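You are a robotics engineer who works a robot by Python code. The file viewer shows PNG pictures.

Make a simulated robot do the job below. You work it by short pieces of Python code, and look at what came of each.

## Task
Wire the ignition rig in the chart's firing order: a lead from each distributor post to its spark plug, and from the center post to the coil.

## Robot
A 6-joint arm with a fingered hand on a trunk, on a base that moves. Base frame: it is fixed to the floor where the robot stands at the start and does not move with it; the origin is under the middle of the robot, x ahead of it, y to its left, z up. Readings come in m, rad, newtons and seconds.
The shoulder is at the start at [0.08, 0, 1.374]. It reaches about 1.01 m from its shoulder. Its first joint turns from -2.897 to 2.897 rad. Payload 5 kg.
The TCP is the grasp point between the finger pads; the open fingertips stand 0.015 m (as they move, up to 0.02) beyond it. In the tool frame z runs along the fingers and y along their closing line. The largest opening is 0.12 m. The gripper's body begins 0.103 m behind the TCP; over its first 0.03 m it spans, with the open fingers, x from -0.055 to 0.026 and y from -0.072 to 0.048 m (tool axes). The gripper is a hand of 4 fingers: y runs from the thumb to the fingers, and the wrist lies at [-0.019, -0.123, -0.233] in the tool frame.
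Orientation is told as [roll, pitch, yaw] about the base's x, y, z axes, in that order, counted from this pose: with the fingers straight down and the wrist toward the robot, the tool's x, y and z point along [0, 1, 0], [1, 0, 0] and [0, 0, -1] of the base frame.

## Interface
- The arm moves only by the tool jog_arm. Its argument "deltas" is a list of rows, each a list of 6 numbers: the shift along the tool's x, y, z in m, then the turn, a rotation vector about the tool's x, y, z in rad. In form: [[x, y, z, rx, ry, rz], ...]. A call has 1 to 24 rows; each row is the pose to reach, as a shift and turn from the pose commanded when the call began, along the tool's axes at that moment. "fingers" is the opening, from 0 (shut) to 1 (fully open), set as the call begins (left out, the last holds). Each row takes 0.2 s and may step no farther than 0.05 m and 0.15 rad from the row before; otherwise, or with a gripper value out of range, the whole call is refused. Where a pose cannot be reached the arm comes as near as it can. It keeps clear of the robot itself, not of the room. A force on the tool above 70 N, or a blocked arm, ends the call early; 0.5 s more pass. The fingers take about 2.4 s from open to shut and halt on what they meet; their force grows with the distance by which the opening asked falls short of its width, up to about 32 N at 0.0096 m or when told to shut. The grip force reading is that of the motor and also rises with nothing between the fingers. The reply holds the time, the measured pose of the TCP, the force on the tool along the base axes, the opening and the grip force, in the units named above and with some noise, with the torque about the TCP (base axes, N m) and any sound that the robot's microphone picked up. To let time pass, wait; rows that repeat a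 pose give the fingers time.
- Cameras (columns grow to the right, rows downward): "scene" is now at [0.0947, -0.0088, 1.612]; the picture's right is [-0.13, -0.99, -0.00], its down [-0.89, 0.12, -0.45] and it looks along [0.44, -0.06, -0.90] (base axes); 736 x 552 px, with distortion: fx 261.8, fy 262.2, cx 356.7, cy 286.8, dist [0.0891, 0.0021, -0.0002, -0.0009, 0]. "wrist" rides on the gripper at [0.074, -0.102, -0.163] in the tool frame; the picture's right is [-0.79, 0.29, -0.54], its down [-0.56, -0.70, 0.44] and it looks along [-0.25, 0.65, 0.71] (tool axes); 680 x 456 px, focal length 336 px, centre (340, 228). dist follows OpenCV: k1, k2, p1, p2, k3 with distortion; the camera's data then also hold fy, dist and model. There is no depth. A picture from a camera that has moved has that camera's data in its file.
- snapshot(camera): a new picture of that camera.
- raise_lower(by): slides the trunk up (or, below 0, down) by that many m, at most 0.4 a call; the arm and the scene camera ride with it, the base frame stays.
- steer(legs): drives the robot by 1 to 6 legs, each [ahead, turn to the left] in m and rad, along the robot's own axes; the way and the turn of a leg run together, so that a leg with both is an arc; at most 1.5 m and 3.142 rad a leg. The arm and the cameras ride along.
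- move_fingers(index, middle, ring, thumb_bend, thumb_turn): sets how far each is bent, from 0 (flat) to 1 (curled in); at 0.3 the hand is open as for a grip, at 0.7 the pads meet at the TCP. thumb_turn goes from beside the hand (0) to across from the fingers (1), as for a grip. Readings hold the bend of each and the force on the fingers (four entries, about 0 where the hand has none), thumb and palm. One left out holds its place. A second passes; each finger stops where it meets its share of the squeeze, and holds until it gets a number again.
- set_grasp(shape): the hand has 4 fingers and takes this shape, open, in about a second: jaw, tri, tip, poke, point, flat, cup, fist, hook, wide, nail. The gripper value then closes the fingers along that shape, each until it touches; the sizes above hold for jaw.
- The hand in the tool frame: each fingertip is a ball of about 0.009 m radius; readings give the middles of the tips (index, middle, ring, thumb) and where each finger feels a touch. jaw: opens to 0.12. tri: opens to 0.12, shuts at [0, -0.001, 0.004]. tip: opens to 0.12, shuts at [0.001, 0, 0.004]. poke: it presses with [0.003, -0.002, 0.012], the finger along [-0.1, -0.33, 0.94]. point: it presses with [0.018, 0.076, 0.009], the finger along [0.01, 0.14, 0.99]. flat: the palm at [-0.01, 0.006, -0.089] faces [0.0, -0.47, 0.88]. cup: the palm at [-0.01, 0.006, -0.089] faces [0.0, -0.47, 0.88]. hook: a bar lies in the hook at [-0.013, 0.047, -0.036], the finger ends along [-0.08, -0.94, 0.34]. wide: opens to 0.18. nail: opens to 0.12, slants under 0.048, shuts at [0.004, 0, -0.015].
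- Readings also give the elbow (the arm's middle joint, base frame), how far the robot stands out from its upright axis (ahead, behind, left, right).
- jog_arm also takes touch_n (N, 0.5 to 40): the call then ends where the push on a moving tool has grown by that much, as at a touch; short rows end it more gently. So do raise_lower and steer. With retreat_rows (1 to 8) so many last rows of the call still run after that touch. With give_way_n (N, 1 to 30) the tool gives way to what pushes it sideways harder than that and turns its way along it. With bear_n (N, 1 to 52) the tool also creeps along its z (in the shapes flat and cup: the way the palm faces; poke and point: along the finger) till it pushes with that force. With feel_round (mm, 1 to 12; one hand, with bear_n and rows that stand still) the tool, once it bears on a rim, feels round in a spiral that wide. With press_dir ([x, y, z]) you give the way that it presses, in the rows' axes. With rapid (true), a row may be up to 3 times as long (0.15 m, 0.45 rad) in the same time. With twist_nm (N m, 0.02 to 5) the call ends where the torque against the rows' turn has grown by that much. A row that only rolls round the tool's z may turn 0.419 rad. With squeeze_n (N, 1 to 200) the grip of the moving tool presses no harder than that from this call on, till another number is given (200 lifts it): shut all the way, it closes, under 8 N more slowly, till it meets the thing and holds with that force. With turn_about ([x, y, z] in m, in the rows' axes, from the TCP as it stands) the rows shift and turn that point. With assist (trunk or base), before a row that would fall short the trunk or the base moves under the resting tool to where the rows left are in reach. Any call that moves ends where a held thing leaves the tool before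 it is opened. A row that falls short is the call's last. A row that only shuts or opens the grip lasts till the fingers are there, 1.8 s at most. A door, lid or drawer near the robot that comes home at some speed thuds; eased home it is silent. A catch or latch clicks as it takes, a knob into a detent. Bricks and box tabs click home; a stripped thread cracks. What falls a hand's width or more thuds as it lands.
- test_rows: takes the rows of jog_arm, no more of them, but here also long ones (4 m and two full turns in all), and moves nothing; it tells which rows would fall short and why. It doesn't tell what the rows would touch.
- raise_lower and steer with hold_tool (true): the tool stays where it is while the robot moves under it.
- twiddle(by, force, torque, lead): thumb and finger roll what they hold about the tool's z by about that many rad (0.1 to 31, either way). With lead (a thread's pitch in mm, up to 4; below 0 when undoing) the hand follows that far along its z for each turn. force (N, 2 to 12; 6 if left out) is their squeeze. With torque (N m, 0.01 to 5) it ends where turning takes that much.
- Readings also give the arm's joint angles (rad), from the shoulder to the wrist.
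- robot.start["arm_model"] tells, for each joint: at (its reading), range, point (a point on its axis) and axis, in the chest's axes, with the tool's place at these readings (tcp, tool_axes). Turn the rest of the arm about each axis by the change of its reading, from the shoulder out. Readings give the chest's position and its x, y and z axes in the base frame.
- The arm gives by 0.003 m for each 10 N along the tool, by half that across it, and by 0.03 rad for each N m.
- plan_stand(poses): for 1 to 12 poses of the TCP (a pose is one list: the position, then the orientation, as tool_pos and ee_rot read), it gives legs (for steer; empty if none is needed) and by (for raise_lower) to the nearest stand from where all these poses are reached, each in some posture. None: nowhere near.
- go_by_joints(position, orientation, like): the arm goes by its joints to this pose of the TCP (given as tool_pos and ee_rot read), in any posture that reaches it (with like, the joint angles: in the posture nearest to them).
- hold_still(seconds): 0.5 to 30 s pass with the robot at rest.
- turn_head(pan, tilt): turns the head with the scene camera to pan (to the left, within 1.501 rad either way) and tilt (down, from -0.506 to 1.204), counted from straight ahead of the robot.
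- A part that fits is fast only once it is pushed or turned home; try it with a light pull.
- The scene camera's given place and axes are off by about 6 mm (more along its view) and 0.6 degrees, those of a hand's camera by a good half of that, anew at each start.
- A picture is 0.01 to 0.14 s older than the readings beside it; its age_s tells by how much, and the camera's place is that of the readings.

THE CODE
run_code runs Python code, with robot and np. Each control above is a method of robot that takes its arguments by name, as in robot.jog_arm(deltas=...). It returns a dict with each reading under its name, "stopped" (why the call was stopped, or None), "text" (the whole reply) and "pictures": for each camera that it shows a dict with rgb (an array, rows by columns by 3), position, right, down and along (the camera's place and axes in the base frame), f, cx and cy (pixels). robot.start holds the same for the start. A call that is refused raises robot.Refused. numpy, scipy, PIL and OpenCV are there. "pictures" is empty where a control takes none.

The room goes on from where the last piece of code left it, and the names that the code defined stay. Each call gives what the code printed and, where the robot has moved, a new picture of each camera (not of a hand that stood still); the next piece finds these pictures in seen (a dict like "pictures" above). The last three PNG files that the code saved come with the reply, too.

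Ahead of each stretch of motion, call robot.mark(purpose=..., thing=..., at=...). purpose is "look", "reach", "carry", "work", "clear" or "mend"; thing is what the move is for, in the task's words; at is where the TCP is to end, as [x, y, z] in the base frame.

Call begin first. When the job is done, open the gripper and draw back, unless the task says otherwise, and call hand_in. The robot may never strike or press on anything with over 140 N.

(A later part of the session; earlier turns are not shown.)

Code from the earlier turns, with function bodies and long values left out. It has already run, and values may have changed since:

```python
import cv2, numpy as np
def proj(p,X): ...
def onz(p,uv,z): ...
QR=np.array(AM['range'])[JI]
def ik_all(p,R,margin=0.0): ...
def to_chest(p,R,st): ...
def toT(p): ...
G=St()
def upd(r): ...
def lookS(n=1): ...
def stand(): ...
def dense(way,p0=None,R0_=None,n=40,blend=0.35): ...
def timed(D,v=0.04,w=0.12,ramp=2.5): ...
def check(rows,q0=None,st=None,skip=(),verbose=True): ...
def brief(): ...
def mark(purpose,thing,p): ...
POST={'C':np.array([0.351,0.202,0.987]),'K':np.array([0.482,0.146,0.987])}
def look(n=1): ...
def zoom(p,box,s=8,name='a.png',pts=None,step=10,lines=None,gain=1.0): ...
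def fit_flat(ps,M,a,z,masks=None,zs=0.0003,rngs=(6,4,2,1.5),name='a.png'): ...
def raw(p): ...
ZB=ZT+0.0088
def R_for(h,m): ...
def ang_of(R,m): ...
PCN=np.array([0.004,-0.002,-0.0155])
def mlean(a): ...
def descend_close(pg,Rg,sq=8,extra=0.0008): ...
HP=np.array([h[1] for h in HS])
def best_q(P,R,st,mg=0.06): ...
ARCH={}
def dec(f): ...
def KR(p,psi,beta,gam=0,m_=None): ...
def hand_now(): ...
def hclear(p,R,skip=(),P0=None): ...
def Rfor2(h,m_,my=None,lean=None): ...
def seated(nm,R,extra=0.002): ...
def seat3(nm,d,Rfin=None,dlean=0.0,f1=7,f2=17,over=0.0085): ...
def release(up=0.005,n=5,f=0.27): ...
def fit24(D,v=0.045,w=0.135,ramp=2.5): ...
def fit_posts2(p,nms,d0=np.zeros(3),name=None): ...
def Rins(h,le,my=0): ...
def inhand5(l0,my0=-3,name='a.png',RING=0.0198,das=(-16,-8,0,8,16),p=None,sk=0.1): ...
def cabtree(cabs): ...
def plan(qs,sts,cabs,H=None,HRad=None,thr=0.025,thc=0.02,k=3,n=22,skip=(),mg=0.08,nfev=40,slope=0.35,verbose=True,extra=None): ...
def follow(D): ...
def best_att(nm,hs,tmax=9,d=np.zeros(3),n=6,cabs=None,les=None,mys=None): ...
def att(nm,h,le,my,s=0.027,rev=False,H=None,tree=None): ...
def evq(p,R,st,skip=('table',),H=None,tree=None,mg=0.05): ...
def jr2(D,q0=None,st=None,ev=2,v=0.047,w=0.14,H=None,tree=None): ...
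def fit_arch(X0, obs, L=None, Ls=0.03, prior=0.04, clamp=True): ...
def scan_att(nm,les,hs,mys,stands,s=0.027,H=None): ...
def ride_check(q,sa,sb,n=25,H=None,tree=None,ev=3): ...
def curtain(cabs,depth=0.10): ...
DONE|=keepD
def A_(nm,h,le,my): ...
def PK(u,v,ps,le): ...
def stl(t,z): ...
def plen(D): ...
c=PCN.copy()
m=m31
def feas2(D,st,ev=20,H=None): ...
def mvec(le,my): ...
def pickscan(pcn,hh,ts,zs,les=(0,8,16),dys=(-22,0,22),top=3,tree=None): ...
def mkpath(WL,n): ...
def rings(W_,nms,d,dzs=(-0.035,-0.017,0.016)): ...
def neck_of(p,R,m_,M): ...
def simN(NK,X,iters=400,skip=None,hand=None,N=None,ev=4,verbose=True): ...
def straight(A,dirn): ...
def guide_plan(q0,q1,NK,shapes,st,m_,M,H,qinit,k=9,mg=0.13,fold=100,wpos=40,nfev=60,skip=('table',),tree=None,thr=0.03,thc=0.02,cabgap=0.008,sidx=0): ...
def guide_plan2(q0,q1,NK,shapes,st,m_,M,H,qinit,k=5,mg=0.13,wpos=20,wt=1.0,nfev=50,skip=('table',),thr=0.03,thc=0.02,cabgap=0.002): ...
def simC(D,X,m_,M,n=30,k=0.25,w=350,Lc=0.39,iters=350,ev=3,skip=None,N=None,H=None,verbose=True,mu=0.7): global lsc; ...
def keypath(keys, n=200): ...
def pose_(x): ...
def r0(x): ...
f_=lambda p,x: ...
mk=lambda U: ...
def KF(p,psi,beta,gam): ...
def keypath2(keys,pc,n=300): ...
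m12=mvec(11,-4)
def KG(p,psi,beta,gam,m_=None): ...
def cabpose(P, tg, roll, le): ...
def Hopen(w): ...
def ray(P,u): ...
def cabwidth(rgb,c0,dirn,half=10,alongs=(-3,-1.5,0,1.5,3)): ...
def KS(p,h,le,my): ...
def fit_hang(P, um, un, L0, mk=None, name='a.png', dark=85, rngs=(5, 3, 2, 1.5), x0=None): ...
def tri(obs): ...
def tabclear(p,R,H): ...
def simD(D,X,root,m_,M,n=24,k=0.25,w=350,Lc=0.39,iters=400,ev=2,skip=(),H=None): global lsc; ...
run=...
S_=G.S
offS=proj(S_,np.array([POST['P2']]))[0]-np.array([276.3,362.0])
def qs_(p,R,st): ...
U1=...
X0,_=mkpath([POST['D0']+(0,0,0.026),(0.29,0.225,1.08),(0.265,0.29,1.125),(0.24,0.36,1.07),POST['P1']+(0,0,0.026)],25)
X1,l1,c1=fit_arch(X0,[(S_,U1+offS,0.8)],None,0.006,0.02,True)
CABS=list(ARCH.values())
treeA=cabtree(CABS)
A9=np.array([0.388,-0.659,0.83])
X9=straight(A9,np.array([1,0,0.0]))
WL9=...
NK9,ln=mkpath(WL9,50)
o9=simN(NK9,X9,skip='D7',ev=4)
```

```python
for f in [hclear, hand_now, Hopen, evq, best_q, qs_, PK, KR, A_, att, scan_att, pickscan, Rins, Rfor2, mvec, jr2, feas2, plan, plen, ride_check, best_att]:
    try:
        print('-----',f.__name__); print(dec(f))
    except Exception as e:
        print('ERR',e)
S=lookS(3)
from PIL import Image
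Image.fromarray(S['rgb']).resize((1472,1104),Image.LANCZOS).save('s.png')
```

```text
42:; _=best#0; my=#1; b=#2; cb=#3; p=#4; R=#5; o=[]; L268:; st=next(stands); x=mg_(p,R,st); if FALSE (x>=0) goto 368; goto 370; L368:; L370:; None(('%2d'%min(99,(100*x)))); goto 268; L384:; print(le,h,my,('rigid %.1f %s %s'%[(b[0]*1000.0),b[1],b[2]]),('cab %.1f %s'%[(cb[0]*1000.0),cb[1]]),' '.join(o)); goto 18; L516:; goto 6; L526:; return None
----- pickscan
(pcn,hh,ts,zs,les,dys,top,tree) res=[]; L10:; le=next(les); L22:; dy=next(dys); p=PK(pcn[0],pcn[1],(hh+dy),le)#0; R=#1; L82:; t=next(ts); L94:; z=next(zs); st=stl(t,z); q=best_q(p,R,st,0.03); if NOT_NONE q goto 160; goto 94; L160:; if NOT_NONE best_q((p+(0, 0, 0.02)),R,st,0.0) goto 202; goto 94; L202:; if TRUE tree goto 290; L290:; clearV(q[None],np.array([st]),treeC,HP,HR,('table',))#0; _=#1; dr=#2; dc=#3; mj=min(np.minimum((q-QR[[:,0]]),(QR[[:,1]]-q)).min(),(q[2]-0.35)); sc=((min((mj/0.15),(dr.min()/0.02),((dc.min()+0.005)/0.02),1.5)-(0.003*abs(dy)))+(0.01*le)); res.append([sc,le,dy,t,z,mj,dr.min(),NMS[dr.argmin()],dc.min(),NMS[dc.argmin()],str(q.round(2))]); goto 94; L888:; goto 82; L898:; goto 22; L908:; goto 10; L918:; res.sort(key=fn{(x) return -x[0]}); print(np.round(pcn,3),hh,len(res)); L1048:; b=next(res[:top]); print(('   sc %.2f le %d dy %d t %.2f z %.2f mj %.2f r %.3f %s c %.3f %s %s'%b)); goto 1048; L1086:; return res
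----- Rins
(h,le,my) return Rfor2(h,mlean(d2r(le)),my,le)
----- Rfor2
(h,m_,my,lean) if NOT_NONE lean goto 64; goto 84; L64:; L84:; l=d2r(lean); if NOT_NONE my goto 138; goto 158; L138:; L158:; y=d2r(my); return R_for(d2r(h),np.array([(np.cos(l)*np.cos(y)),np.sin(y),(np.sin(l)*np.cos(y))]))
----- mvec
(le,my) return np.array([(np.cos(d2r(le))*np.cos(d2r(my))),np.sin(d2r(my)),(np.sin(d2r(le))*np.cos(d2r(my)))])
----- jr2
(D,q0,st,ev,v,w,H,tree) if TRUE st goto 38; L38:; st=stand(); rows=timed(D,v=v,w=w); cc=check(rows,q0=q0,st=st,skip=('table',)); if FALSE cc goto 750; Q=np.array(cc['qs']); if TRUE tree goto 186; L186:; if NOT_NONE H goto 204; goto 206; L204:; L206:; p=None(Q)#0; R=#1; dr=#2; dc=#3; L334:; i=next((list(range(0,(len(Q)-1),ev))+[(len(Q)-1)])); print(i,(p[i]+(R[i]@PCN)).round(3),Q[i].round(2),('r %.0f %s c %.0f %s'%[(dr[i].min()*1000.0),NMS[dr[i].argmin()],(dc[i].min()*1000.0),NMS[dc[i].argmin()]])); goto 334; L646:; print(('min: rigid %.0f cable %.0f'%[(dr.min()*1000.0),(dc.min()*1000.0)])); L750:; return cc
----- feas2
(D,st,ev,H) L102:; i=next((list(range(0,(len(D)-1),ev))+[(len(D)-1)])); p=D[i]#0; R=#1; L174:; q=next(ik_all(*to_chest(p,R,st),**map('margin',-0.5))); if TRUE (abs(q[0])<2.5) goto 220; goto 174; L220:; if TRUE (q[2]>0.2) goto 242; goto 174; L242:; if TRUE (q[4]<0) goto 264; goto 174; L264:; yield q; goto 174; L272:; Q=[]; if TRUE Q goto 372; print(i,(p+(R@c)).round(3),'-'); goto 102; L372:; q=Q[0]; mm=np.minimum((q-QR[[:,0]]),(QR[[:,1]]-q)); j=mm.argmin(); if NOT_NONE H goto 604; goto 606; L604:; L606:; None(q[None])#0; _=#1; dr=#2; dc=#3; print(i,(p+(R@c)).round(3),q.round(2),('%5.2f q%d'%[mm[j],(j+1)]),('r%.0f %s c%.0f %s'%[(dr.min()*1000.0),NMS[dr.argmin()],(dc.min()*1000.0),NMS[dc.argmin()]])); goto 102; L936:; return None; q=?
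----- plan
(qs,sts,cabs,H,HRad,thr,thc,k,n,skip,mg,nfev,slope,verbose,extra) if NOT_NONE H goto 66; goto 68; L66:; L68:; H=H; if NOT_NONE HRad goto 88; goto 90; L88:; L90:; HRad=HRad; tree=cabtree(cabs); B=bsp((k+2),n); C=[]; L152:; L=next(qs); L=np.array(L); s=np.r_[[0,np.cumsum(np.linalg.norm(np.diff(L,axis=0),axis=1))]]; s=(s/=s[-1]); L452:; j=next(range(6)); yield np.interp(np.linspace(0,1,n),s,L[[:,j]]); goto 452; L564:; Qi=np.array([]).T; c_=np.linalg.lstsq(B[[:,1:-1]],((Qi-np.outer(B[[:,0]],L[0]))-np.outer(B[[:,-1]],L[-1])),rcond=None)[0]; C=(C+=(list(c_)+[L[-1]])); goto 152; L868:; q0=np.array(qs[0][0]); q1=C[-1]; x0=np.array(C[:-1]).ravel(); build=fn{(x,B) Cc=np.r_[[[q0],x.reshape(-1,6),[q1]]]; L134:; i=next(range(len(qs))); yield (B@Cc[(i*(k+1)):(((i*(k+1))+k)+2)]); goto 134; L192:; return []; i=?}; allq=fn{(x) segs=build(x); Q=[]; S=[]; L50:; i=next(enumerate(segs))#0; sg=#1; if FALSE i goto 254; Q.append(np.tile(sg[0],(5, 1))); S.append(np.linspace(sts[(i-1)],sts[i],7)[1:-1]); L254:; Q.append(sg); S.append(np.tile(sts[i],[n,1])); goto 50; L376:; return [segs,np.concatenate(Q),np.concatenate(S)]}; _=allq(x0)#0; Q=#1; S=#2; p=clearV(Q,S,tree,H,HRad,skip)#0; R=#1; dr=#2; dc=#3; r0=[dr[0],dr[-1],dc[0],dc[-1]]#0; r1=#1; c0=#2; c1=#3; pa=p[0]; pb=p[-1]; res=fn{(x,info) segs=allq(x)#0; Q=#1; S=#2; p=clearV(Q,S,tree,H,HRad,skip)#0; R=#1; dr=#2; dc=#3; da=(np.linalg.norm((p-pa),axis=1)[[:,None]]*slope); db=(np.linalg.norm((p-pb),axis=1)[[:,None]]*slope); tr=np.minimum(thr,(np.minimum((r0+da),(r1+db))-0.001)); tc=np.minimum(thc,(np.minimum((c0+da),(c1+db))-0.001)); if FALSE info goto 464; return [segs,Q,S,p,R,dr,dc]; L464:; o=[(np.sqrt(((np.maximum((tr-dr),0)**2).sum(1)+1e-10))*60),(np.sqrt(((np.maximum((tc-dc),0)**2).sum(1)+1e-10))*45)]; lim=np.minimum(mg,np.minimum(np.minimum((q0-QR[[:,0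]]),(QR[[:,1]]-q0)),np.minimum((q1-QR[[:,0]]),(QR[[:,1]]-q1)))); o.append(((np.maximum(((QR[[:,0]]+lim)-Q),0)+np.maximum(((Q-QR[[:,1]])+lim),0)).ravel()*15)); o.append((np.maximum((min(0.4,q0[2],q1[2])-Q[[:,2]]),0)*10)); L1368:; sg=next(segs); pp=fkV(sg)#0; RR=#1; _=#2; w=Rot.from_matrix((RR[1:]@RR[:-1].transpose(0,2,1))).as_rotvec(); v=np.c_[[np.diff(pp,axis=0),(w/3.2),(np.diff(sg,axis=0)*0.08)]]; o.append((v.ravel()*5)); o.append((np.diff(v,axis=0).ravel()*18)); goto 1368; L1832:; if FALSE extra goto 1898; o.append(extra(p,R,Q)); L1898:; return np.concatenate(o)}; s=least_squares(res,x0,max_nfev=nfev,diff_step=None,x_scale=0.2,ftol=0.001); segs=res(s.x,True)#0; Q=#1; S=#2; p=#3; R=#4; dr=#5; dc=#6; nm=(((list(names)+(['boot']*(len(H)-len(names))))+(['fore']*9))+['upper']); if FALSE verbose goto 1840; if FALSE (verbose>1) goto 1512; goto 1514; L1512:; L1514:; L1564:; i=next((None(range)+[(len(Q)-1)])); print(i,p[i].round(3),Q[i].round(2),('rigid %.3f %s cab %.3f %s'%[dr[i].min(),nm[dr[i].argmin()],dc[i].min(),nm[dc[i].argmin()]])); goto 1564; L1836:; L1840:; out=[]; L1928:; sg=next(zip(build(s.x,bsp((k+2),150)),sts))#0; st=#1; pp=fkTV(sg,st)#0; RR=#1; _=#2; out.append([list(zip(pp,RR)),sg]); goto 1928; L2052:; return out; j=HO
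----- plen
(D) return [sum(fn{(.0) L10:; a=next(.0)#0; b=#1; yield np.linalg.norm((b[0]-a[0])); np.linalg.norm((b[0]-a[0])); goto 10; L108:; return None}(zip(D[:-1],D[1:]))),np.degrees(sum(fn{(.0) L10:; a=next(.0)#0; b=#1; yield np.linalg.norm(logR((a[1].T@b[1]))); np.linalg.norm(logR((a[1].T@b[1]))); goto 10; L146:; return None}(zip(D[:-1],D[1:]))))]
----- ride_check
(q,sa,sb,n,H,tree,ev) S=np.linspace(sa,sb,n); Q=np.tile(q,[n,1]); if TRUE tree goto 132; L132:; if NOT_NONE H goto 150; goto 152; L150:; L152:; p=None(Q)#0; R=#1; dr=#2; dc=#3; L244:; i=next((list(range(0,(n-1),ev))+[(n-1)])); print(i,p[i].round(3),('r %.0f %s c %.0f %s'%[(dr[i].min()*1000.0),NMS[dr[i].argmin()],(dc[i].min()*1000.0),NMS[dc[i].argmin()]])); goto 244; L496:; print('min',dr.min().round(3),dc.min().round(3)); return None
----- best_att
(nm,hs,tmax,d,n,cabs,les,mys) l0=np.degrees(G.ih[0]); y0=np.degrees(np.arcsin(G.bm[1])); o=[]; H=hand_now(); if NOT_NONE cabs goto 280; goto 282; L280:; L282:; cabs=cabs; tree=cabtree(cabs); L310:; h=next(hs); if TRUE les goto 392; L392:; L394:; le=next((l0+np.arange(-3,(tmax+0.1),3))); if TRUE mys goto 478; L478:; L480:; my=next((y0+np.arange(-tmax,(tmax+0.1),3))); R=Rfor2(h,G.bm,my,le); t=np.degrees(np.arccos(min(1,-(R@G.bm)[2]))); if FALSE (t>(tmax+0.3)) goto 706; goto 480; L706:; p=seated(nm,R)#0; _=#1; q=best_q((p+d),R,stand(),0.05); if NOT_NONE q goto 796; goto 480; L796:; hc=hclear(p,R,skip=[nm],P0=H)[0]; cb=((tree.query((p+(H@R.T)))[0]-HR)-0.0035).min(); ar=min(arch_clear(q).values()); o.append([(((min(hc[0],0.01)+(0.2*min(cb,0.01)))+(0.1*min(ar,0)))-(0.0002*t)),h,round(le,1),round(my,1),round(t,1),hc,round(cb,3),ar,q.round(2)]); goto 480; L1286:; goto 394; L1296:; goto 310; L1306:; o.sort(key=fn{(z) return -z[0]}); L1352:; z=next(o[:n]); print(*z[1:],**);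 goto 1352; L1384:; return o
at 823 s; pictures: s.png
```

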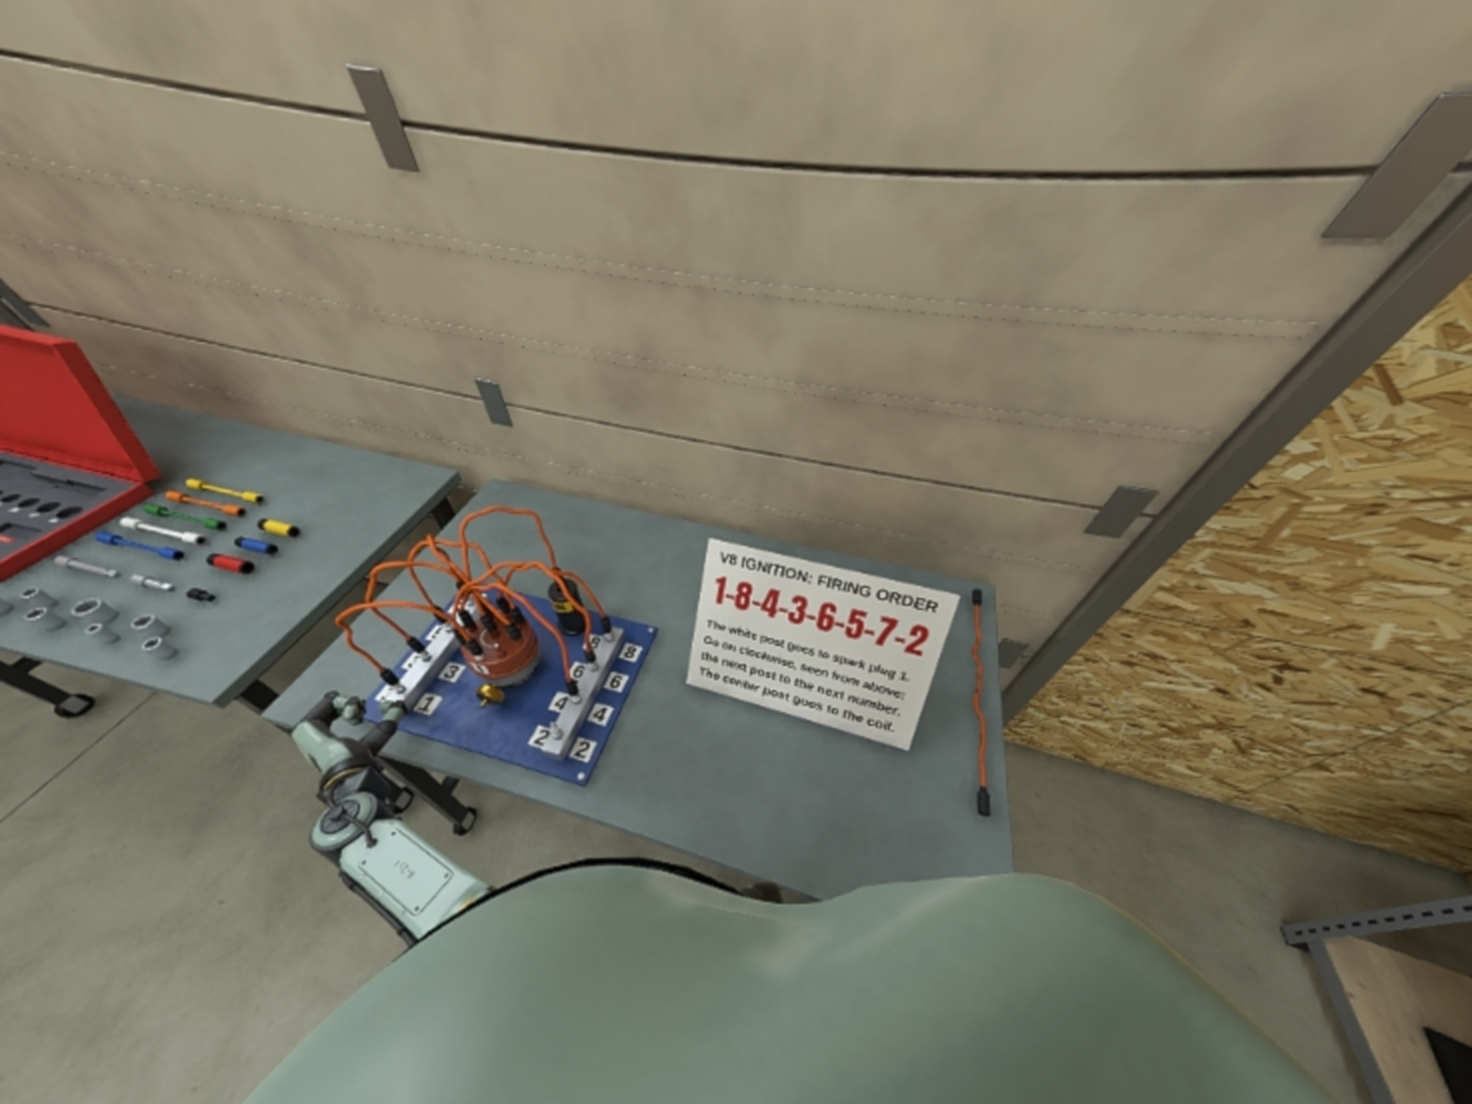

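```python
for f in [seat3, seated, release, descend_close, inhand5, fit_posts2, fit_flat, mkpath, simN, simC, guide_plan, guide_plan2, keypath2, KG, KS, neck_of, tabclear]:
    try:
        print('-----',f.__name__); print(dec(f))
    except Exception as e:
        print('ERR',e)
```

```text
ip]+(0, 0, 0.01))),axis=1)>0.012)]; L254:; out=[]; L282:; p=next(subs(D,n))#0; R=#1; A=neck_of(p,R,m_,M); dirn=-(R@m_); Xp=X.copy(); X=(X+np.outer((np.linspace(1,0,len(X))**2),(A-X[0]))); if NOT_NONE H goto 504; goto 622; L504:; L622:; S=np.r_[[E,np.c_[[(p+(H@R.T)),HR]]]]; if NONE N goto 644; goto 646; L644:; L646:; L656:; it=next(None(2)); Xn=rodq(X,[A,(dirn*k)],None,S,Xp,N,iters,True)#0; N=#1; fa=#2; fb=#3; X=Xn; goto 656; L724:; out.append([X.copy(),N,p,R]); goto 282; L804:; RODP.update(RP0); lsc=l0; if FALSE verbose goto 1988; L900:; Xc=next((out[::ev]+[out[-1]]))#0; N=#1; p=#2; R=#3; d=(Xc[-1]-Xc[NC]); ob_=obst(Xc[2:]); ob_.pop('table'); kk=min(ob_,key=fn{(k) return ob_[k].min()}); e=(Xc[3]-Xc[0]); nn=np.array([-m_[2],0,m_[0]]); t0=((Xc[1]-Xc[0])/np.linalg.norm((Xc[1]-Xc[0]))); print(Xc[0].round(3),'tail',Xc[NC].round(3),('hd %.0f sl %.0f'%[np.degrees(np.arctan2(d[1],d[0])),np.degrees(np.arcsin(np.clip((-d[2]/0.0426),-1,1)))]),('exit %.0f/%.0f'%[np.degrees(np.arctan2(e[1],e[0])),np.degrees(np.arcsin((e[2]/np.linalg.norm(e))))]),('tq %.2f'%(t0@(R@nn))),kk,round(ob_[kk].min(),3),('loops %.3f'%(treeA.query(Xc)[0].min()-0.007))); goto 900; L1984:; L1988:; return out; PUSH_EXC_INFO; RODP.update(RP0); lsc=l0
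----- guide_plan
(q0,q1,NK,shapes,st,m_,M,H,qinit,k,mg,fold,wpos,nfev,skip,tree,thr,thc,cabgap,sidx) n=len(NK); B=bsp((k+2),n); if TRUE tree goto 124; L124:; tree=treeA; nk=(M-(m_*0.0435)); L186:; X=next(shapes); yield (X[1:9]-X[0]); goto 186; L218:; SH=np.array([]); SH=np.concatenate([SH,((SH[[:,1:]]+SH[[:,:-1]])/2)],1); L376:; X=next(shapes); yield ((X[2]-X[0])/np.linalg.norm((X[2]-X[0]))); goto 376; L490:; E=np.array([]); L=np.array(qinit); s=np.r_[[0,np.cumsum(np.linalg.norm(np.diff(L,axis=0),axis=1))]]; s=(s/=s[-1]); L800:; j=next(range(6)); yield np.interp(np.linspace(0,1,n),s,L[[:,j]]); goto 800; L912:; Qi=np.array([]).T; x0=np.linalg.lstsq(B[[:,1:-1]],((Qi-np.outer(B[[:,0]],q0))-np.outer(B[[:,-1]],q1)),rcond=None)[0].ravel(); mkq=fn{(x,B) return (B@np.r_[[[q0],x.reshape(-1,6),[q1]]])}; ST=np.tile(st,[n,1]); clearV(np.array([q0,q1]),ST[:2],tree,H,HR,skip)#0; _=#1; dr0=#2; dc0=#3; tt=np.linspace(0,1,n); ramp=np.minimum(1,(np.minimum(tt,(1-tt))*8)); res=fn{(x,info) Q=mkq(x); p=clearV(Q,ST,tree,H,HR,skip)#0; R=#1; dr=#2; dc=#3; A=(p+(R@nk)); Cw=(A[[:,None]]+SH); Hw=(p[[:,None]]+np.einsum('nij,kj->nki',R,H)); dh=((np.linalg.norm((Cw[[:,:,None]]-Hw[[:,None]]),axis=3)-HR)-0.0035).min(1); fo=np.degrees(np.arccos(np.clip(-((R@m_)*E).sum(1),-1,1))); tab=((Hw[(Ellipsis, 2)]-HR)-ZT).min(1); if FALSE info goto 578; return [Q,A,dr,dc,dh,fo,R,tab]; L578:; da=(np.linalg.norm((A-NK[0]),axis=1)[[:,None]]*0.35); db=(np.linalg.norm((A-NK[-1]),axis=1)[[:,None]]*0.35); tr=np.minimum(thr,(np.minimum((dr0[0]+da),(dr0[1]+db))-0.001)); tc=np.minimum(thc,(np.minimum((dc0[0]+da),(dc0[1]+db))-0.001)); o=[(((A-NK).ravel()*wpos)*0.3),(np.sqrt(((np.maximum((tr-dr),0)**2).sum(1)+1e-10))*60),(np.sqrt(((np.maximum((tc-dc),0)**2).sum(1)+1e-10))*45)]; o.append(((np.sqrt(((np.maximum((cabgap-dh),0)**2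).sum(1)+1e-10))*30)*ramp)); o.append(((np.maximum((fo-fold),0)*0.012)*ramp)); o.append((np.maximum(((np.minimum(0.03,(0.5*da[[:,0]]))-0.001)-tab),0)*60)); lim=np.minimum(mg,np.minimum(np.minimum((q0-QR[[:,0]]),(QR[[:,1]]-q0)),np.minimum((q1-QR[[:,0]]),(QR[[:,1]]-q1)))); o.append(((np.maximum(((QR[[:,0]]+lim)-Q),0)+np.maximum(((Q-QR[[:,1]])+lim),0)).ravel()*15)); o.append((np.maximum((min(0.45,q0[2],q1[2])-Q[[:,2]]),0)*10)); o.append((np.maximum((Q[[:,4]]-max(-0.25,q0[4],q1[4])),0)*10)); w=Rot.from_matrix((R[1:]@R[:-1].transpose(0,2,1))).as_rotvec(); v=np.c_[[np.diff(p,axis=0),(w/3.2),(np.diff(Q,axis=0)*0.08)]]; o=(o+=[(v.ravel()*5),(np.diff(v,axis=0).ravel()*25)]); return np.concatenate(o)}; s=least_squares(res,x0,max_nfev=nfev,x_scale=0.2,ftol=0.001); Q=res(s.x,True)#0; A=#1; dr=#2; dc=#3; dh=#4; fo=#5; R=#6; tab=#7; L1694:; i=next((list(range(0,(n-1),3))+[(n-1)])); print(i,A[i].round(3),Q[i].round(2),('r %.0f %s c %.0f %s lead %.0f %s fold %.0f tab %.0f'%[(dr[i].min()*1000.0),NMS[dr[i].argmin()],(dc[i].min()*1000.0),NMS[dc[i].argmin()],(dh[i].min()*1000.0),names[dh[i].argmin()],fo[i],(tab[i]*1000.0)]),np.degrees(ang_of(R[i],m_)).round(0)); goto 1694; L2206:; Qd=mkq(s.x,bsp((k+2),240)); pp=fkTV(Qd,st)#0; RR=#1; _=#2; return [list(zip(pp,RR)),Qd]; X=?
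----- guide_plan2
(q0,q1,NK,shapes,st,m_,M,H,qinit,k,mg,wpos,wt,nfev,skip,thr,thc,cabgap) n=len(NK); B=bsp((k+2),n); tree=treeA; nk=(M-(m_*0.0435)); nn=np.array([-m_[2],0,m_[0]]); nn=(nn/=np.linalg.norm(nn)); L296:; X=next(shapes[:n]); yield (X[1:9]-X[0]); goto 296; L328:; SH=np.array([]); SH=np.concatenate([SH,((SH[[:,1:]]+SH[[:,:-1]])/2)],1); L492:; X=next(shapes[:n]); yield ((X[2]-X[0])/np.linalg.norm((X[2]-X[0]))); goto 492; L606:; E=np.array([]); L=np.array(qinit); s=np.r_[[0,np.cumsum(np.linalg.norm(np.diff(L,axis=0),axis=1))]]; s=(s/=s[-1]); L916:; j=next(range(6)); yield np.interp(np.linspace(0,1,n),s,L[[:,j]]); goto 916; L1028:; Qi=np.array([]).T; x0=np.linalg.lstsq(B[[:,1:-1]],((Qi-np.outer(B[[:,0]],q0))-np.outer(B[[:,-1]],q1)),rcond=None)[0].ravel(); mkq=fn{(x,B) return (B@np.r_[[[q0],x.reshape(-1,6),[q1]]])}; ST=np.tile(st,[n,1]); res=fn{(x,info) Q=mkq(x); p=clearV(Q,ST,tree,H,HR,skip)#0; R=#1; dr=#2; dc=#3; A=(p+(R@nk)); Cw=(A[[:,None]]+SH); Hw=(p[[:,None]]+np.einsum('nij,kj->nki',R,H)); dh=((np.linalg.norm((Cw[[:,:,None]]-Hw[[:,None]]),axis=3)-HR)-0.0035).min(1); tq=((R@nn)*E).sum(1); tab=((Hw[(Ellipsis, 2)]-HR)-ZT).min(1); if FALSE info goto 456; return [Q,A,dr,dc,dh,tq,R,tab]; L456:; o=[(((A-NK).ravel()*wpos)*0.3),(np.sqrt(((np.maximum((thr-dr),0)**2).sum(1)+1e-10))*60),(np.sqrt(((np.maximum((thc-dc),0)**2).sum(1)+1e-10))*45)]; o.append((np.sqrt(((np.maximum((cabgap-dh),0)**2).sum(1)+1e-10))*10)); o.append(((np.maximum(tq,0)*wt)*0.3)); o.append((np.maximum((0.03-tab),0)*60)); o.append(((np.maximum(((QR[[:,0]]+mg)-Q),0)+np.maximum(((Q-QR[[:,1]])+mg),0)).ravel()*15)); o.append((np.maximum((0.45-Q[[:,2]]),0)*10)); o.append((np.maximum((Q[[:,4]]+0.45),0)*10)); w=Rot.from_matrix((R[1:]@R[:-1].transpose(0,2,1))).as_rotvec(); v=np.c_[[np.diff(p,axis=0),(w/3.2),(np.diff(Q,axis=0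)*0.08)]]; o=(o+=[(v.ravel()*5),(np.diff(v,axis=0).ravel()*18)]); return np.concatenate(o)}; s=least_squares(res,x0,max_nfev=nfev,x_scale=0.2,ftol=0.001); Q=res(s.x,True)#0; A=#1; dr=#2; dc=#3; dh=#4; tq=#5; R=#6; tab=#7; L1560:; i=next((list(range(0,(n-1),2))+[(n-1)])); print(i,A[i].round(3),Q[i].round(2),('r %.0f %s c %.0f %s lead %.0f %s tq %.2f tab %.0f'%[(dr[i].min()*1000.0),NMS[dr[i].argmin()],(dc[i].min()*1000.0),NMS[dc[i].argmin()],(dh[i].min()*1000.0),names[dh[i].argmin()],tq[i],(tab[i]*1000.0)]),np.degrees(ang_of(R[i],m_)).round(0)); goto 1560; L2072:; Qd=mkq(s.x,bsp((k+2),200)); pp=fkTV(Qd,st)#0; RR=#1; _=#2; return [list(zip(pp,RR)),Qd]; X=?
----- keypath2
(keys,pc,n) L16:; k=next(keys); yield k[1]; goto 16; L34:; Rs_=[]; d=[0]; L84:; a=next(zip(keys[:-1],keys[1:]))#0; b=#1; d.append((d[-1]+max((np.linalg.norm((b[0]-a[0]))/0.04),(np.linalg.norm(logR((b[1]@a[1].T)))/0.12),0.001))); goto 84; L368:; d=np.array(d); tt=np.linspace(0,d[-1],n); L522:; k=next(keys); yield k[0]; goto 522; L540:; P=PchipInterpolator(d,np.array([]))(tt); qs=Rot.from_matrix(np.array(Rs_)).as_quat(); L728:; i=next(range(1,len(qs))); if TRUE ((qs[i]@qs[(i-1)])<0) goto 770; goto 728; L770:; qs[i]=(qs[i]*=-1); goto 728; L798:; Q=Rot.from_quat(PchipInterpolator(d,qs)(tt)).as_matrix(); L936:; p=next(zip(P,Q))#0; R=#1; yield [(p-(R@pc)),R]; goto 936; L968:; return []; k=?
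----- KG
(p,psi,beta,gam,m_) if NOT_NONE m_ goto 108; goto 110; L108:; L110:; R=(Atool@None(m12).T); return [np.array(p,float),R]
----- KS
(p,h,le,my) return [np.array(p,float),Rins(h,le,my)]
----- neck_of
(p,R,m_,M) return (p+(R@(M-(m_*0.0435))))
----- tabclear
(p,R,H) P=(p+(H@R.T)); d1=(box_d(P,(0.495, 0, 0.805),(0.35, 0.7, 0.0145))-HR); d2=(box_d(P,(0.188, 0, 0.765),(0.02, 0.7, 0.027))-HR); return ('top %.0f %s apron %.0f %s'%[(d1.min()*1000.0),names[d1.argmin()],(d2.min()*1000.0),names[d2.argmin()]])
at 823 s; pictures: none, as the robot has not moved
```

```python
for f in [hclear, hand_now, Hopen, evq, best_q, qs_, PK, KR, A_, att, seat3, seated, release, descend_close, inhand5, fit_posts2, fit_flat]:
    try:
        print('-----',f.__name__); print(dec(f))
    except Exception as e:
        print('ERR',e)
```

```text
open
(w) P=HP.copy(); tI=np.array([0.0052,(0.0176+((w-0.0221)/2)),-0.0157]); tT=np.array([0.0013,(-0.022-((w-0.0221)/2)),-0.018]); dI=(tI-HP[0]); dT=(tT-HP[10]); L242:; i=next(range(10)); P[i]=(P[i]+=(dI*max(0,(1-(i/9))))); P[(10+i)]=(P[(10+i)]+=(dT*max(0,(1-(i/9))))); goto 242; L384:; return P
----- evq
(p,R,st,skip,H,tree,mg) q=best_q(p,R,st,mg); if NOT_NONE q goto 34; return None; L34:; if TRUE tree goto 80; L80:; if NOT_NONE H goto 98; goto 100; L98:; L100:; None(q[None])#0; _=#1; dr=#2; dc=#3; return [q,float(dr.min()),NMS[dr.argmin()],float(dc.min()),NMS[dc.argmin()]]
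----- best_q
(P,R,st,mg) yield mg; L58:; q=next(ik_all(*to_chest(P,R,st),**)); if TRUE (abs(q[0])<2.2) goto 104; goto 58; L104:; if TRUE (q[2]>0.35) goto 126; goto 58; L126:; if TRUE (q[4]<0) goto 148; goto 58; L148:; yield q; goto 58; L156:; Q=[]; if FALSE Q goto 188; return Q[0]; L188:; return None; q=?
----- qs_
(p,R,st) L54:; q=next(ik_all(*to_chest(p,R,st),**map('margin',-0.4))); if TRUE (abs(q[0])<2.2) goto 100; goto 54; L100:; if TRUE (q[2]>0.3) goto 122; goto 54; L122:; if TRUE (q[4]<0) goto 144; goto 54; L144:; yield q; goto 54; L152:; return []; q=?
----- PK
(u,v,ps,le) return KR([u,v,0.83],ps,0,-1.2,mlean(d2r(le)))
----- KR
(p,psi,beta,gam,m_) if NOT_NONE m_ goto 108; goto 110; L108:; L110:; R=(Atool@None(m).T); return [(np.array(p,float)-(R@PCN)),R]
----- A_
(nm,h,le,my) return att(nm,h,le,my,s=0.027,rev=False,H=HP,tree=treeA)[:2]
----- att
(nm,h,le,my,s,rev,H,tree) if NOT_NONE H goto 22; goto 24; L22:; L24:; H=H; R=Rins(h,le,my); if FALSE rev goto 154; R=(rv((hd(d2r(h))*0))@R_rev(h,le,my)); L154:; p=((POST[nm]+[0,0,(s-0.021)])-(R@PCN)); P=(p+(H@R.T)); o=rigid_only(P); b=min(fn{(.0) L12:; k=next(.0)#0; v=#1; if TRUE (k!=nm) goto 38; goto 12; L38:; yield [float((v-HR).min()),k,names[(v-HR).argmin()]]; [float((v-HR).min()),k,names[(v-HR).argmin()]]; goto 12; L172:; return None}(o.items())); if TRUE tree goto 362; L362:; dc=((treeA.query(P)[0]-HR)-0.0035); return [p,R,b,[float(dc.min()),names[dc.argmin()]]]
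----- seat3
(nm,d,Rfin,dlean,f1,f2,over) m_=G.bm.copy(); M=G.bM.copy(); s=G.ih[2]; if FALSE dlean goto 290; Q=rv(np.array([0,-d2r(dlean),0])); pc_=(M-(m_*s)); m_=(Q@m_); M=(pc_+(m_*s)); L290:; if NOT_NONE Rfin goto 356; Rfin=G.R.copy(); L356:; T=(POST[nm]+d); R0=G.R.copy(); p0=G.p.copy(); Mw0=(p0+(R0@M)); mw=(Rfin@m_); tilt=np.degrees(np.arccos(-mw[2])); ang=np.linalg.norm(logR((R0.T@Rfin))); print('mouth-post',(Mw0-T).round(4),('tilt %.1f turn %.1f'%[tilt,np.degrees(ang)])); mark('work',('lead onto '+NAME[nm]),((T-(Rfin@M))-(0, 0, 0.02))); M1=(T+(0, 0, 0.007)); n=max(2,int(np.ceil(max((np.linalg.norm((M1-Mw0))/0.005),(ang/0.05))))); rows=[]; L1112:; k=next(range(1,(n+1))); t=(k/n); tl=min(1,(t*1.35)); R=(R0@rv((logR((R0.T@Rfin))*tl))); Mw=np.r_[[(Mw0+((M1-Mw0)*tl))[:2],(Mw0[2]+((M1[2]-Mw0[2])*t))]]; rows.append([(Mw-(R@M)),R]); goto 1112; L1392:; if FALSE (tilt<10) goto 1422; goto 1428; L1422:; L1428:; dep=((0.006, 0.009, 0.012)+(0.006, 0.008, 0.01, 0.0115, 0.013)); p1=rows[-1][0]; L1486:; x=next(seat_rows(T,M1,mw,s,dep,d0=0.005,d1=dep[-1])); rows.append([(p1+x),Rfin]); goto 1486; L1540:; r=run(rows,touch_n=f1); got=((G.p+(G.R@(M-(m_*s))))-(T+[0,0,s])); print('pinch rel',got.round(4),'F',G.F.round(1)); if FALSE r['stopped'] goto 1820; if FALSE (got[2]>-0.007) goto 1820; return False; L1820:; p1=G.p.copy(); R1=G.R.copy(); if TRUE r['stopped'] goto 1972; goto 1982; L1972:; L1982:; rest=(dep[-1]--got[2]); if FALSE r['stopped'] goto 2048; STORE_SLICE; L2048:; L2120:; k=next(np.arange(0.002,(rest+over),0.0018)); yield [(p1-[0,0,k]),R1]; goto 2120; L2150:; r=run([],touch_n=f2); got=((G.p+(G.R@(M-(m_*s))))-(T+[0,0,s])); print('pinch rel',got.round(4),r.get('heard'),r['finger forces']); return ('snap' in str(r.get('heard'))); k=p1
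----- seated
(nm,R,extra) pc_=(G.bM-(G.bm*G.ih[2])); return [((POST[nm]+[0,0,((G.ih[2]-0.0195)-extra)])-(R@pc_)),R]
----- release
(up,n,f) R0_=G.R.copy(); p0=G.p.copy(); r=run(([[(p0+[0,0,(up*0.6)]),R0_]]+([[(p0+[0,0,up]),R0_]]*(n-1))),fingers=f); look(1); return r
----- descend_close
(pg,Rg,sq,extra) p0=G.p.copy(); top=(pg+(0, 0, 0.005)); h=max((p0[2]-top[2]),0.002); L238:; k=next(range(1,7)); yield [(top-[0,0,(0.0013*k)]),Rg]; goto 238; L272:; rows=(timed(dense([[(top+[0,0,min(0.014,(h*0.6))]),Rg],[top,Rg]]),v=0.005,w=0.04,ramp=0.8)+[]); r=run(rows,touch_n=2.5); tw=(G.p+(G.tips[[0,3]]@G.R.T)); print('tips over table',(tw[[:,2]]-ZT).round(4),r['finger forces']); if FALSE ((tw[[:,2]].mean()-ZT)>0.0145) goto 618; print('stopped high'); return False; L618:; r=run(([[(G.p-[0,0,extra]),G.R]]*5),fingers=0.0,squeeze_n=sq); print('ff',r['finger forces'],'tips over table',((G.p+(G.tips[[0,3]]@G.R.T))[[:,2]]-ZT).round(4)); return True; k=?
----- inhand5
(l0,my0,name,RING,das,p,sk) if TRUE p goto 76; L76:; p=G.W; tips=p['tips']; ct=camtool(); ct['rgb']=p['rgb']; th=tips[3]; mid=(((tips[0]+th)/2)+(0, -0.001, 0)); mid[0]=((0.5*mid[0])+0.00185); pose=fn{(x) mm=np.array([(np.cos(x[0])*np.cos(x[1])),np.sin(x[1]),(np.sin(x[0])*np.cos(x[1]))]); n=np.array([-np.sin(x[0]),0,np.cos(x[0])]); return [(((mid+[0,x[4],0])+(n*x[3]))+(mm*x[2])),mm]}; tu=proj(ct,th)[0]; mk=fn{(U) return (((np.linalg.norm((U-tu),axis=1)>25)&(U[[:,0]]<(tu[0]+28)))&!((U[[:,1]]>tu[1])&(U[[:,0]]>(tu[0]-24))))}; f=fn{(x) yield dict(BD,r=x[5],r2=x[5],rn=(x[5]*0.61)); return boot_outline(*[ct]+*pose(x),**)}; img=vimg(ct); sols=[]; sig=np.array([0.5,sk,0.006,0.002,0.0006,0.00012,0.00015]); L362:; l_=next([(l0-10),l0,(l0+10)]); L390:; y_=next([(my0-6),my0,(my0+6)]); x=np.array([d2r(l_),d2r(y_),G.ih[2],-0.0015,0,0.00885,RING]);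 x0=x.copy(); x0[0]=d2r(l0); x0[1]=d2r(my0); L614:; rng=next((6, 3.5, 2.5, 2)); U=f(x)#0; N=#1; E=edges(img,U,N,rng,80)#0; ok=#1; ok=(ok&mk(U)); yield x[6]; yield x[5]; yield mk; yield max(rng,3); Er=_ro(*[ct]+*pose(x),**)#0; Nr=#1; okr=#2; okr=(okr&mk(Er)); res=fn{(y) yield y[6]; yield y[5]; yield ANG; return np.r_[[(((f(y)[0]-E)*N).sum(1)[ok]/0.4),(((proj(ct,ring_pts(*[ct]+*pose(y),**))-Er)*Nr).sum(1)[okr]/0.4),((y-x0)/sig)]]}; s=least_squares(res,x,loss='cauchy',x_scale=sig); x=s.x; goto 614; L898:; sols.append([(s.cost-(0.8*(ok.sum()+okr.sum()))),x,np.r_[[E[ok],Er[okr]]],ok.sum(),okr.sum()]); goto 390; L1152:; goto 362; L1162:; sols.sort(key=fn{(z) return z[0]}); _=sols[0]#0; x=#1; pts=#2; n1=#3; n2=#4; M=pose(x)#0; m_=#1; G.bM=M; G.bm=m_; G.ih=np.r_[[x[0],0,x[2],x[3],0,x[5]]]; L1560:; z=next(sols[:6]); yield [round(float(z[0]),1),np.degrees(z[1][:2]).round(0).tolist()]; goto 1560; L1730:; print(('in hand: lean %.1f m_y %.1f s %.4f off %.4f y %.4f r %.4f ring %.4f'%[np.degrees(x[0]),np.degrees(x[1])]+*x[2:]),'n',n1,n2,'M',M.round(4),[]); if FALSE name goto 1994; zoom(ct,(275, 240, 380, 320),7,name,pts=pts,lines=[proj(ct,ring_pts(ct,M,m_,0,x[5],np.linspace(-3.15,3.15,50))),proj(ct,ring_pts(ct,M,m_,x[6],x[5],np.linspace(-1.5,1.5,20)))],gain=2.2); L1994:; return [M,m_]; z=?
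----- fit_posts2
(p,nms,d0,name) L54:; k=next(POST.items())#0; v=#1; MAP_ADD; goto 54; L100:; v.copy(); keep=k; k=it; v=map(); d=np.array(d0,float); L186:; it=next(range(3)); L204:; k=next(POST); POST[k]=(keep[k]+d); goto 204; L242:; BEFORE_WITH; f_=contextlib.redirect_stdout(io.StringIO()); if FALSE (it==2) goto 354; goto 356; L354:; L356:; if FALSE (it==0) goto 372; goto 374; L372:; L374:; dd=p(nms); None(None); L398:; d=(d+dd); goto 186; L412:; L428:; k=next(POST); POST[k]=keep[k]; goto 428; L460:; print('posts',(d*1000).round(1),f_.getvalue().strip()); return d; v=it
----- fit_flat
(ps,M,a,z,masks,zs,rngs,name) f=fn{(p,x) return boot_outline(p,np.array([x[0],x[1],x[3]]),hd(x[2]))}; x=fit_outline(ps,f,[M[0],M[1],a,z],[0.01,0.01,0.3,zs],masks,rngs)#0; sd=#1; dat=#2; q=#3; print('boot',x,('deg %.1f'%np.degrees(x[2])),'sd',sd,q); if FALSE name goto 524; U=f(ps[0],x)[0]; c=U.mean(0); zoom(ps[0],[(c[0]-50),(c[1]-40),(c[0]+50),(c[1]+40)],7,name,pts=U[dat[0][2]],lines=[proj(ps[0],np.array([[x[0],x[1],x[3]],(np.array([x[0],x[1],x[3]])-(0.07*hd(x[2])))]))],gain=1.5); L524:; return [np.array([x[0],x[1],x[3]]),x[2]]
at 823 s; pictures: none, as the robot has not moved
```

```python
for f in [mkpath, simN, straight, ang_of, R_for, mlean, fit_hang, rings, zoom, tri, ray, onz, proj, raw, toT]:
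    try:
        print('-----',f.__name__); print(dec(f))
    except Exception as e:
        print('ERR',e)
print(np.round(NK9,3)[::3], len(NK9), len(o9), type(o9[0]))
print('PCN',PCN,'c',c,'m',m,'m12',m12)
print(G.q, G.bm, G.bM if hasattr(G,'bM') else None, G.ih)
print([k for k in vars(G)] if hasattr(G,'__dict__') else '')
```

```text
----- mkpath
(WL,n) W=np.array(WL,float); dW=np.r_[[0,np.cumsum(np.linalg.norm(np.diff(W,axis=0),axis=1))]]; IMPORT_NAME; IMPORT_FROM; CubicSpline=('CubicSpline',); return [CubicSpline(dW,W,bc_type='natural')(np.linspace(0,dW[-1],n)),dW[-1]]
----- simN
(NK,X,iters,skip,hand,N,ev,verbose) old=RODP['tk']; RODP['tk']=2; E=env2(); if NONE skip goto 182; E=E[(np.linalg.norm((E[[:,:3]]-(POST[skip]+(0, 0, 0.01))),axis=1)>0.012)]; L182:; out=[]; L210:; i=next(enumerate(NK))#0; A=#1; Xp=X.copy(); X=(X+np.outer((np.linspace(1,0,len(X))**2),(A-X[0]))); if NOT_NONE hand goto 386; goto 476; L386:; L476:; S=np.r_[[E,np.c_[[hand[i],HR]]]]; if NONE N goto 498; goto 500; L498:; L500:; L510:; it=next(None(2)); Xn=rodq(X,[A,None],None,S,Xp,N,iters,True)#0; N=#1; fa=#2; fb=#3; goto 510; L564:; X=Xn; out.append(X.copy()); goto 210; L636:; RODP['tk']=old; if FALSE verbose goto 1596; L704:; Xc=next((out[::ev]+[out[-1]])); d=(Xc[-1]-Xc[NC]); ob_=obst(Xc[2:]); ob_.pop('table'); k=min(ob_,key=fn{(k) return ob_[k].min()}); e=(Xc[2]-Xc[0]); print(Xc[0].round(3),'tail',Xc[NC].round(3),('hd %.0f sl %.0f'%[np.degrees(np.arctan2(d[1],d[0])),np.degrees(np.arcsin(np.clip((-d[2]/0.0426),-1,1)))]),('exit %.0f/%.0f'%[np.degrees(np.arctan2(e[1],e[0])),np.degrees(np.arcsin((e[2]/np.linalg.norm(e))))]),k,round(ob_[k].min(),3),('loops %.3f'%(treeA.query(Xc)[0].min()-0.007))); goto 704; L1592:; L1596:; return out; PUSH_EXC_INFO; RODP['tk']=old
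----- straight
(A,dirn) s_=np.r_[[(np.arange((NC+1))*lsc),((NC*lsc)+0.0176),((NC*lsc)+0.0426)]]; X=(A+np.outer(s_,dirn)); X[[1:(NC+1),2]]=(ZT+0.0035); X[[NC:,2]]=ZB; X[[3:(NC-2),1]]=(X[[3:(NC-2),1]]+=(0.002*np.sin(np.arange((NC-5))))); return X
----- ang_of
(R,m) B=(R@Atool(m)); mw=B[[:,0]]; psi=np.arctan2(mw[1],mw[0]); beta=np.arcsin(-mw[2]); B0=Rb_(psi,beta,0); v=logR((B@B0.T)); return [psi,beta,(-v@mw)]
----- R_for
(h,m) m=(m/np.linalg.norm(m)); f=(np.array((0, 0, 1.0))-(m*m[2])); f=(f/=np.linalg.norm(f)); A=np.array([m,f,np.cross(m,f)]).T; dn=np.array((0, 0, -1.0)); B=np.array([dn,hd(h),np.cross(dn,hd(h))]).T; return (B@A.T)
----- mlean
(a) return np.array([np.cos(a),0,np.sin(a)])
----- fit_hang
(P,um,un,L0,mk,name,dark,rngs,x0) pose_=fn{(x) m_=np.array([x[3],x[4],-1.0]); return [np.array(x[:3]),(m_/np.linalg.norm(m_))]}; if NOT_NONE x0 goto 168; M0=(P['position']+(L0*ray(P,um))); r0=fn{(x) M_=pose_(x)#0; m_=#1; return np.r_[[(proj(P,M_[None])[0]-um),(proj(P,(M_-(m_*0.043))[None])[0]-un),(x[3]*10),(x[4]*10)]]}; x0=least_squares(r0,np.r_[[M0,0,0]],x_scale=(0.01, 0.01, 0.01, 0.1, 0.1)).x; L168:; f_=fn{(p,x) return boot_outline(*[p]+*pose_(x),**)}; if FALSE mk goto 222; goto 224; L222:; L224:; xs=None([P])#0; sd=#1; dat=#2; q_=#3; M_=pose_(xs)#0; m_=#1; print('mouth',M_.round(4),'dir',m_.round(3),'sd',sd.round(4),q_); if FALSE name goto 710; a_=np.linspace(-3.15,3.15,50); cU=proj(P,(M_-(m_*0.02))[None])[0]; L624:; s=next(((0, 0.00885), (0.0198, 0.00885), (0.033, 0.00885), (0.043, 0.0054)))#0; r_=#1; yield proj(P,ring_pts(P,M_,m_,s,r_,a_)); goto 624; L692:; zoom(P,[(cU[0]-65),(cU[1]-40),(cU[0]+65),(cU[1]+40)],7,name,pts=f_(P,xs)[0][dat[0][2]],lines=[],gain=2.0); L710:; return [M_,m_,xs]; r_=?; s=?
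----- rings
(W_,nms,d,dzs) L=[]; L10:; nm=next(nms); T=(POST[nm]+d); L44:; dz=next(dzs); a_=np.linspace(0,(2*np.pi),40); L.append(proj(W_,(T+np.c_[[(0.0088*np.cos(a_)),(0.0088*np.sin(a_)),np.full(40,dz)]]))); goto 44; L360:; goto 10; L368:; return L
----- zoom
(p,box,s,name,pts,step,lines,gain) if FALSE isinstance(p,dict) goto 58; goto 60; L58:; L60:; a=p; if FALSE (gain!=1) goto 132; a=(255*((a/255.0)**(1/gain))).astype('u1'); L132:; box=tuple(fn{(.0) L10:; b=next(.0); yield int(round(b)); int(round(b)); goto 10; L64:; return None}(box)); im=Image.fromarray(a).crop(box); im=im.resize([int((im.width*s)),int((im.height*s))],Image.BICUBIC); D=ImageDraw.Draw(im,'RGBA'); f=fn{(x,y) return [(((x-box[0])+0.5)*s),(((y-box[1])+0.5)*s)]}; L506:; x=next(range((-(-box[0]//step)*step),box[2],step)); X=f(x,0)[0]; D.line([[X,0],[X,8]],fill=(255, 255, 0)); D.text([(X-8),9],str(x),fill=(255, 255, 0)); goto 506; L642:; L700:; y=next(range((-(-box[1]//step)*step),box[3],step)); Y=f(0,y)[1]; D.line([[0,Y],[8,Y]],fill=(255, 255, 0)); D.text([10,(Y-5)],str(y),fill=(255, 255, 0)); goto 700; L836:; if NONE pts goto 850; goto 852; L850:; L852:; L854:; q=next([]); X=f(*q[:2],**)#0; Y=#1; D.line([[(X-5),Y],[(X+5),Y]],fill=(0, 255, 0)); D.line([[X,(Y-5)],[X,(Y+5)]],fill=(0, 255, 0)); goto 854; L992:; if TRUE lines goto 1016; L1016:; L1018:; L=next([]); L1060:; q=next(L); yield f(*q,**); goto 1060; L1080:; D.line([],fill=(0, 255, 255, 200)); goto 1018; L1100:; if FALSE name goto 1152; im.save(name); L1152:; return im; q=pts
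----- tri
(obs) A=np.zeros((3, 3)); b=np.zeros(3); x0=np.array((0.12, 0.12, 0.77)); return least_squares(fn{(x) L52:; P=next(obs)#0; u=#1; s=#2; yield ((proj(P,x[None])[0]-np.array(u))/s); goto 52; L152:; return np.concatenate([]); s=?; u=?; P=?},x0,x_scale=0.01)
----- ray
(P,u) d=((P['along']+((P['right']*(u[0]-P['cx']))/P['f']))+((P['down']*(u[1]-P['cy']))/P['f'])); return (d/np.linalg.norm(d))
----- onz
(p,uv,z) o=ray(p,uv)#0; v=#1; return (o+((v*(z-o[2]))/v[2]))
----- proj
(p,X) K=Kof(p)#0; d=#1; X=np.atleast_2d(X).astype(float); Xc=((X-p['position'])@Rc(p)); return cv2.projectPoints(Xc,np.zeros(3),np.zeros(3),K,d)[0].reshape(-1,2)
----- raw
(p) return cal(p,so=np.zeros(3),nu=np.zeros(6))
----- toT
(p) q=dict(p); L28:; k=next(('position', 'right', 'down', 'along')); q[k]=B2T(p[k]); goto 28; L68:; return q
[[ 0.388 -0.659  0.83 ]
 [ 0.342 -0.657  0.878]
 [ 0.299 -0.653  0.928]
 [ 0.258 -0.649  0.981]
 [ 0.219 -0.642  1.036]
 [ 0.191 -0.618  1.091]
 [ 0.177 -0.574  1.141]
 [ 0.176 -0.516  1.172]
 [ 0.186 -0.451  1.183]
 [ 0.201 -0.383  1.181]
 [ 0.219 -0.317  1.175]
 [ 0.235 -0.253  1.167]
 [ 0.245 -0.19   1.155]
 [ 0.246 -0.126  1.138]
 [ 0.242 -0.062  1.117]
 [ 0.238  0.001  1.096]
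 [ 0.236  0.064  1.075]] 50 50 <class 'numpy.ndarray'>
PCN [ 0.004  -0.002  -0.0155] c [ 0.004  -0.002  -0.0155] m [0.8572 0.     0.515 ] m12 [ 0.9792 -0.0698  0.1903]
[-0.396  0.33   1.054 -1.473 -0.431  0.161] [ 0.958  -0.2125  0.1924] [ 0.0294 -0.0084 -0.0108] [0.1982 0.     0.0272 0.     0.     0.0088]
['r', 'q', 'cp', 'cR', 'p', 'R', 'F', 'tips', 'W', 'S', 'sid', 'ih', 'bM', 'bm', 'ihq']
at 823 s; pictures: none, as the robot has not moved
```

```python
S=G.S
uv=proj(S,np.array([[0.345,-0.659,ZB],[0.388,-0.659,ZB]]))
print(uv)
zoom(S,(455,280,530,420),7,'z.png',pts=uv)
for t in (-0.30,-0.32,-0.34,-0.36,-0.38):
  for z in (1.33,1.36):
    st=stl(t,z)
    o=[]
    for ps,le in ((150,10),(155,12),(160,12),(165,12),(170,14)):
        p,R=PK(0.372,-0.659,ps,le)
        Q=qs_(p,R,st)
        if Q:
            q=Q[0]; mm=np.minimum(q-QR[:,0],QR[:,1]-q); o.append('%d/%d:%.2f q%d'%(ps,le,mm.min(),mm.argmin()+1))
        else: o.append('-')
    o2=[]
    for le in (0,8,16):
        p,R=A_('D7',45,le,0)
        Q=qs_(p,R,st)
        if Q:
            q=Q[0]; mm=np.minimum(q-QR[:,0],QR[:,1]-q); o2.append('%d:%.2f q%d'%(le,mm.min(),mm.argmin()+1))
        else: o2.append('-')
    print(t,z,o,'|',o2)
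print(QR)
```

```text
[[492.012  409.9075]
 [491.2972 396.3962]]
-0.3 1.33 ['150/10:0.21 q5', '155/12:0.21 q5', '160/12:0.21 q5', '165/12:0.23 q5', '-'] | ['0:0.20 q6', '8:0.48 q6', '16:0.70 q6']
-0.3 1.36 ['150/10:0.30 q5', '155/12:0.32 q5', '-', '-', '-'] | ['0:0.07 q6', '8:0.37 q6', '16:0.61 q6']
-0.32 1.33 ['150/10:0.23 q5', '155/12:0.23 q5', '160/12:0.24 q5', '165/12:0.26 q5', '-'] | ['0:0.15 q6', '8:0.44 q6', '16:0.67 q6']
-0.32 1.36 ['150/10:0.32 q5', '155/12:0.34 q5', '-', '-', '-'] | ['0:0.02 q6', '8:0.33 q6', '16:0.58 q6']
-0.34 1.33 ['150/10:0.26 q5', '155/12:0.26 q5', '160/12:0.26 q5', '165/12:0.29 q3', '-'] | ['0:0.10 q6', '8:0.39 q6', '16:0.63 q6']
-0.34 1.36 ['150/10:0.34 q5', '155/12:0.37 q5', '-', '-', '-'] | ['0:-0.04 q6', '8:0.28 q6', '16:0.54 q6']
-0.36 1.33 ['150/10:0.28 q5', '155/12:0.28 q5', '160/12:0.30 q5', '-', '-'] | ['0:0.03 q6', '8:0.34 q6', '16:0.58 q6']
-0.36 1.36 ['150/10:0.37 q5', '155/12:0.37 q3', '-', '-', '-'] | ['0:-0.11 q6', '8:0.22 q6', '16:0.49 q6']
-0.38 1.33 ['150/10:0.31 q5', '155/12:0.31 q5', '160/12:0.34 q5', '-', '-'] | ['0:-0.05 q6', '8:0.27 q6', '16:0.53 q6']
-0.38 1.36 ['150/10:0.40 q5', '155/12:0.28 q3', '-', '-', '-'] | ['0:-0.08 q6', '8:0.14 q6', '16:0.42 q6']
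[[-2.8623  2.8623]
 [-0.22    2.1642]
 [ 0.0349  2.5656]
 [-2.8623  2.8623]
 [-2.0071  2.0071]
 [-3.002   3.002 ]]
at 823 s; pictures: z.png
```

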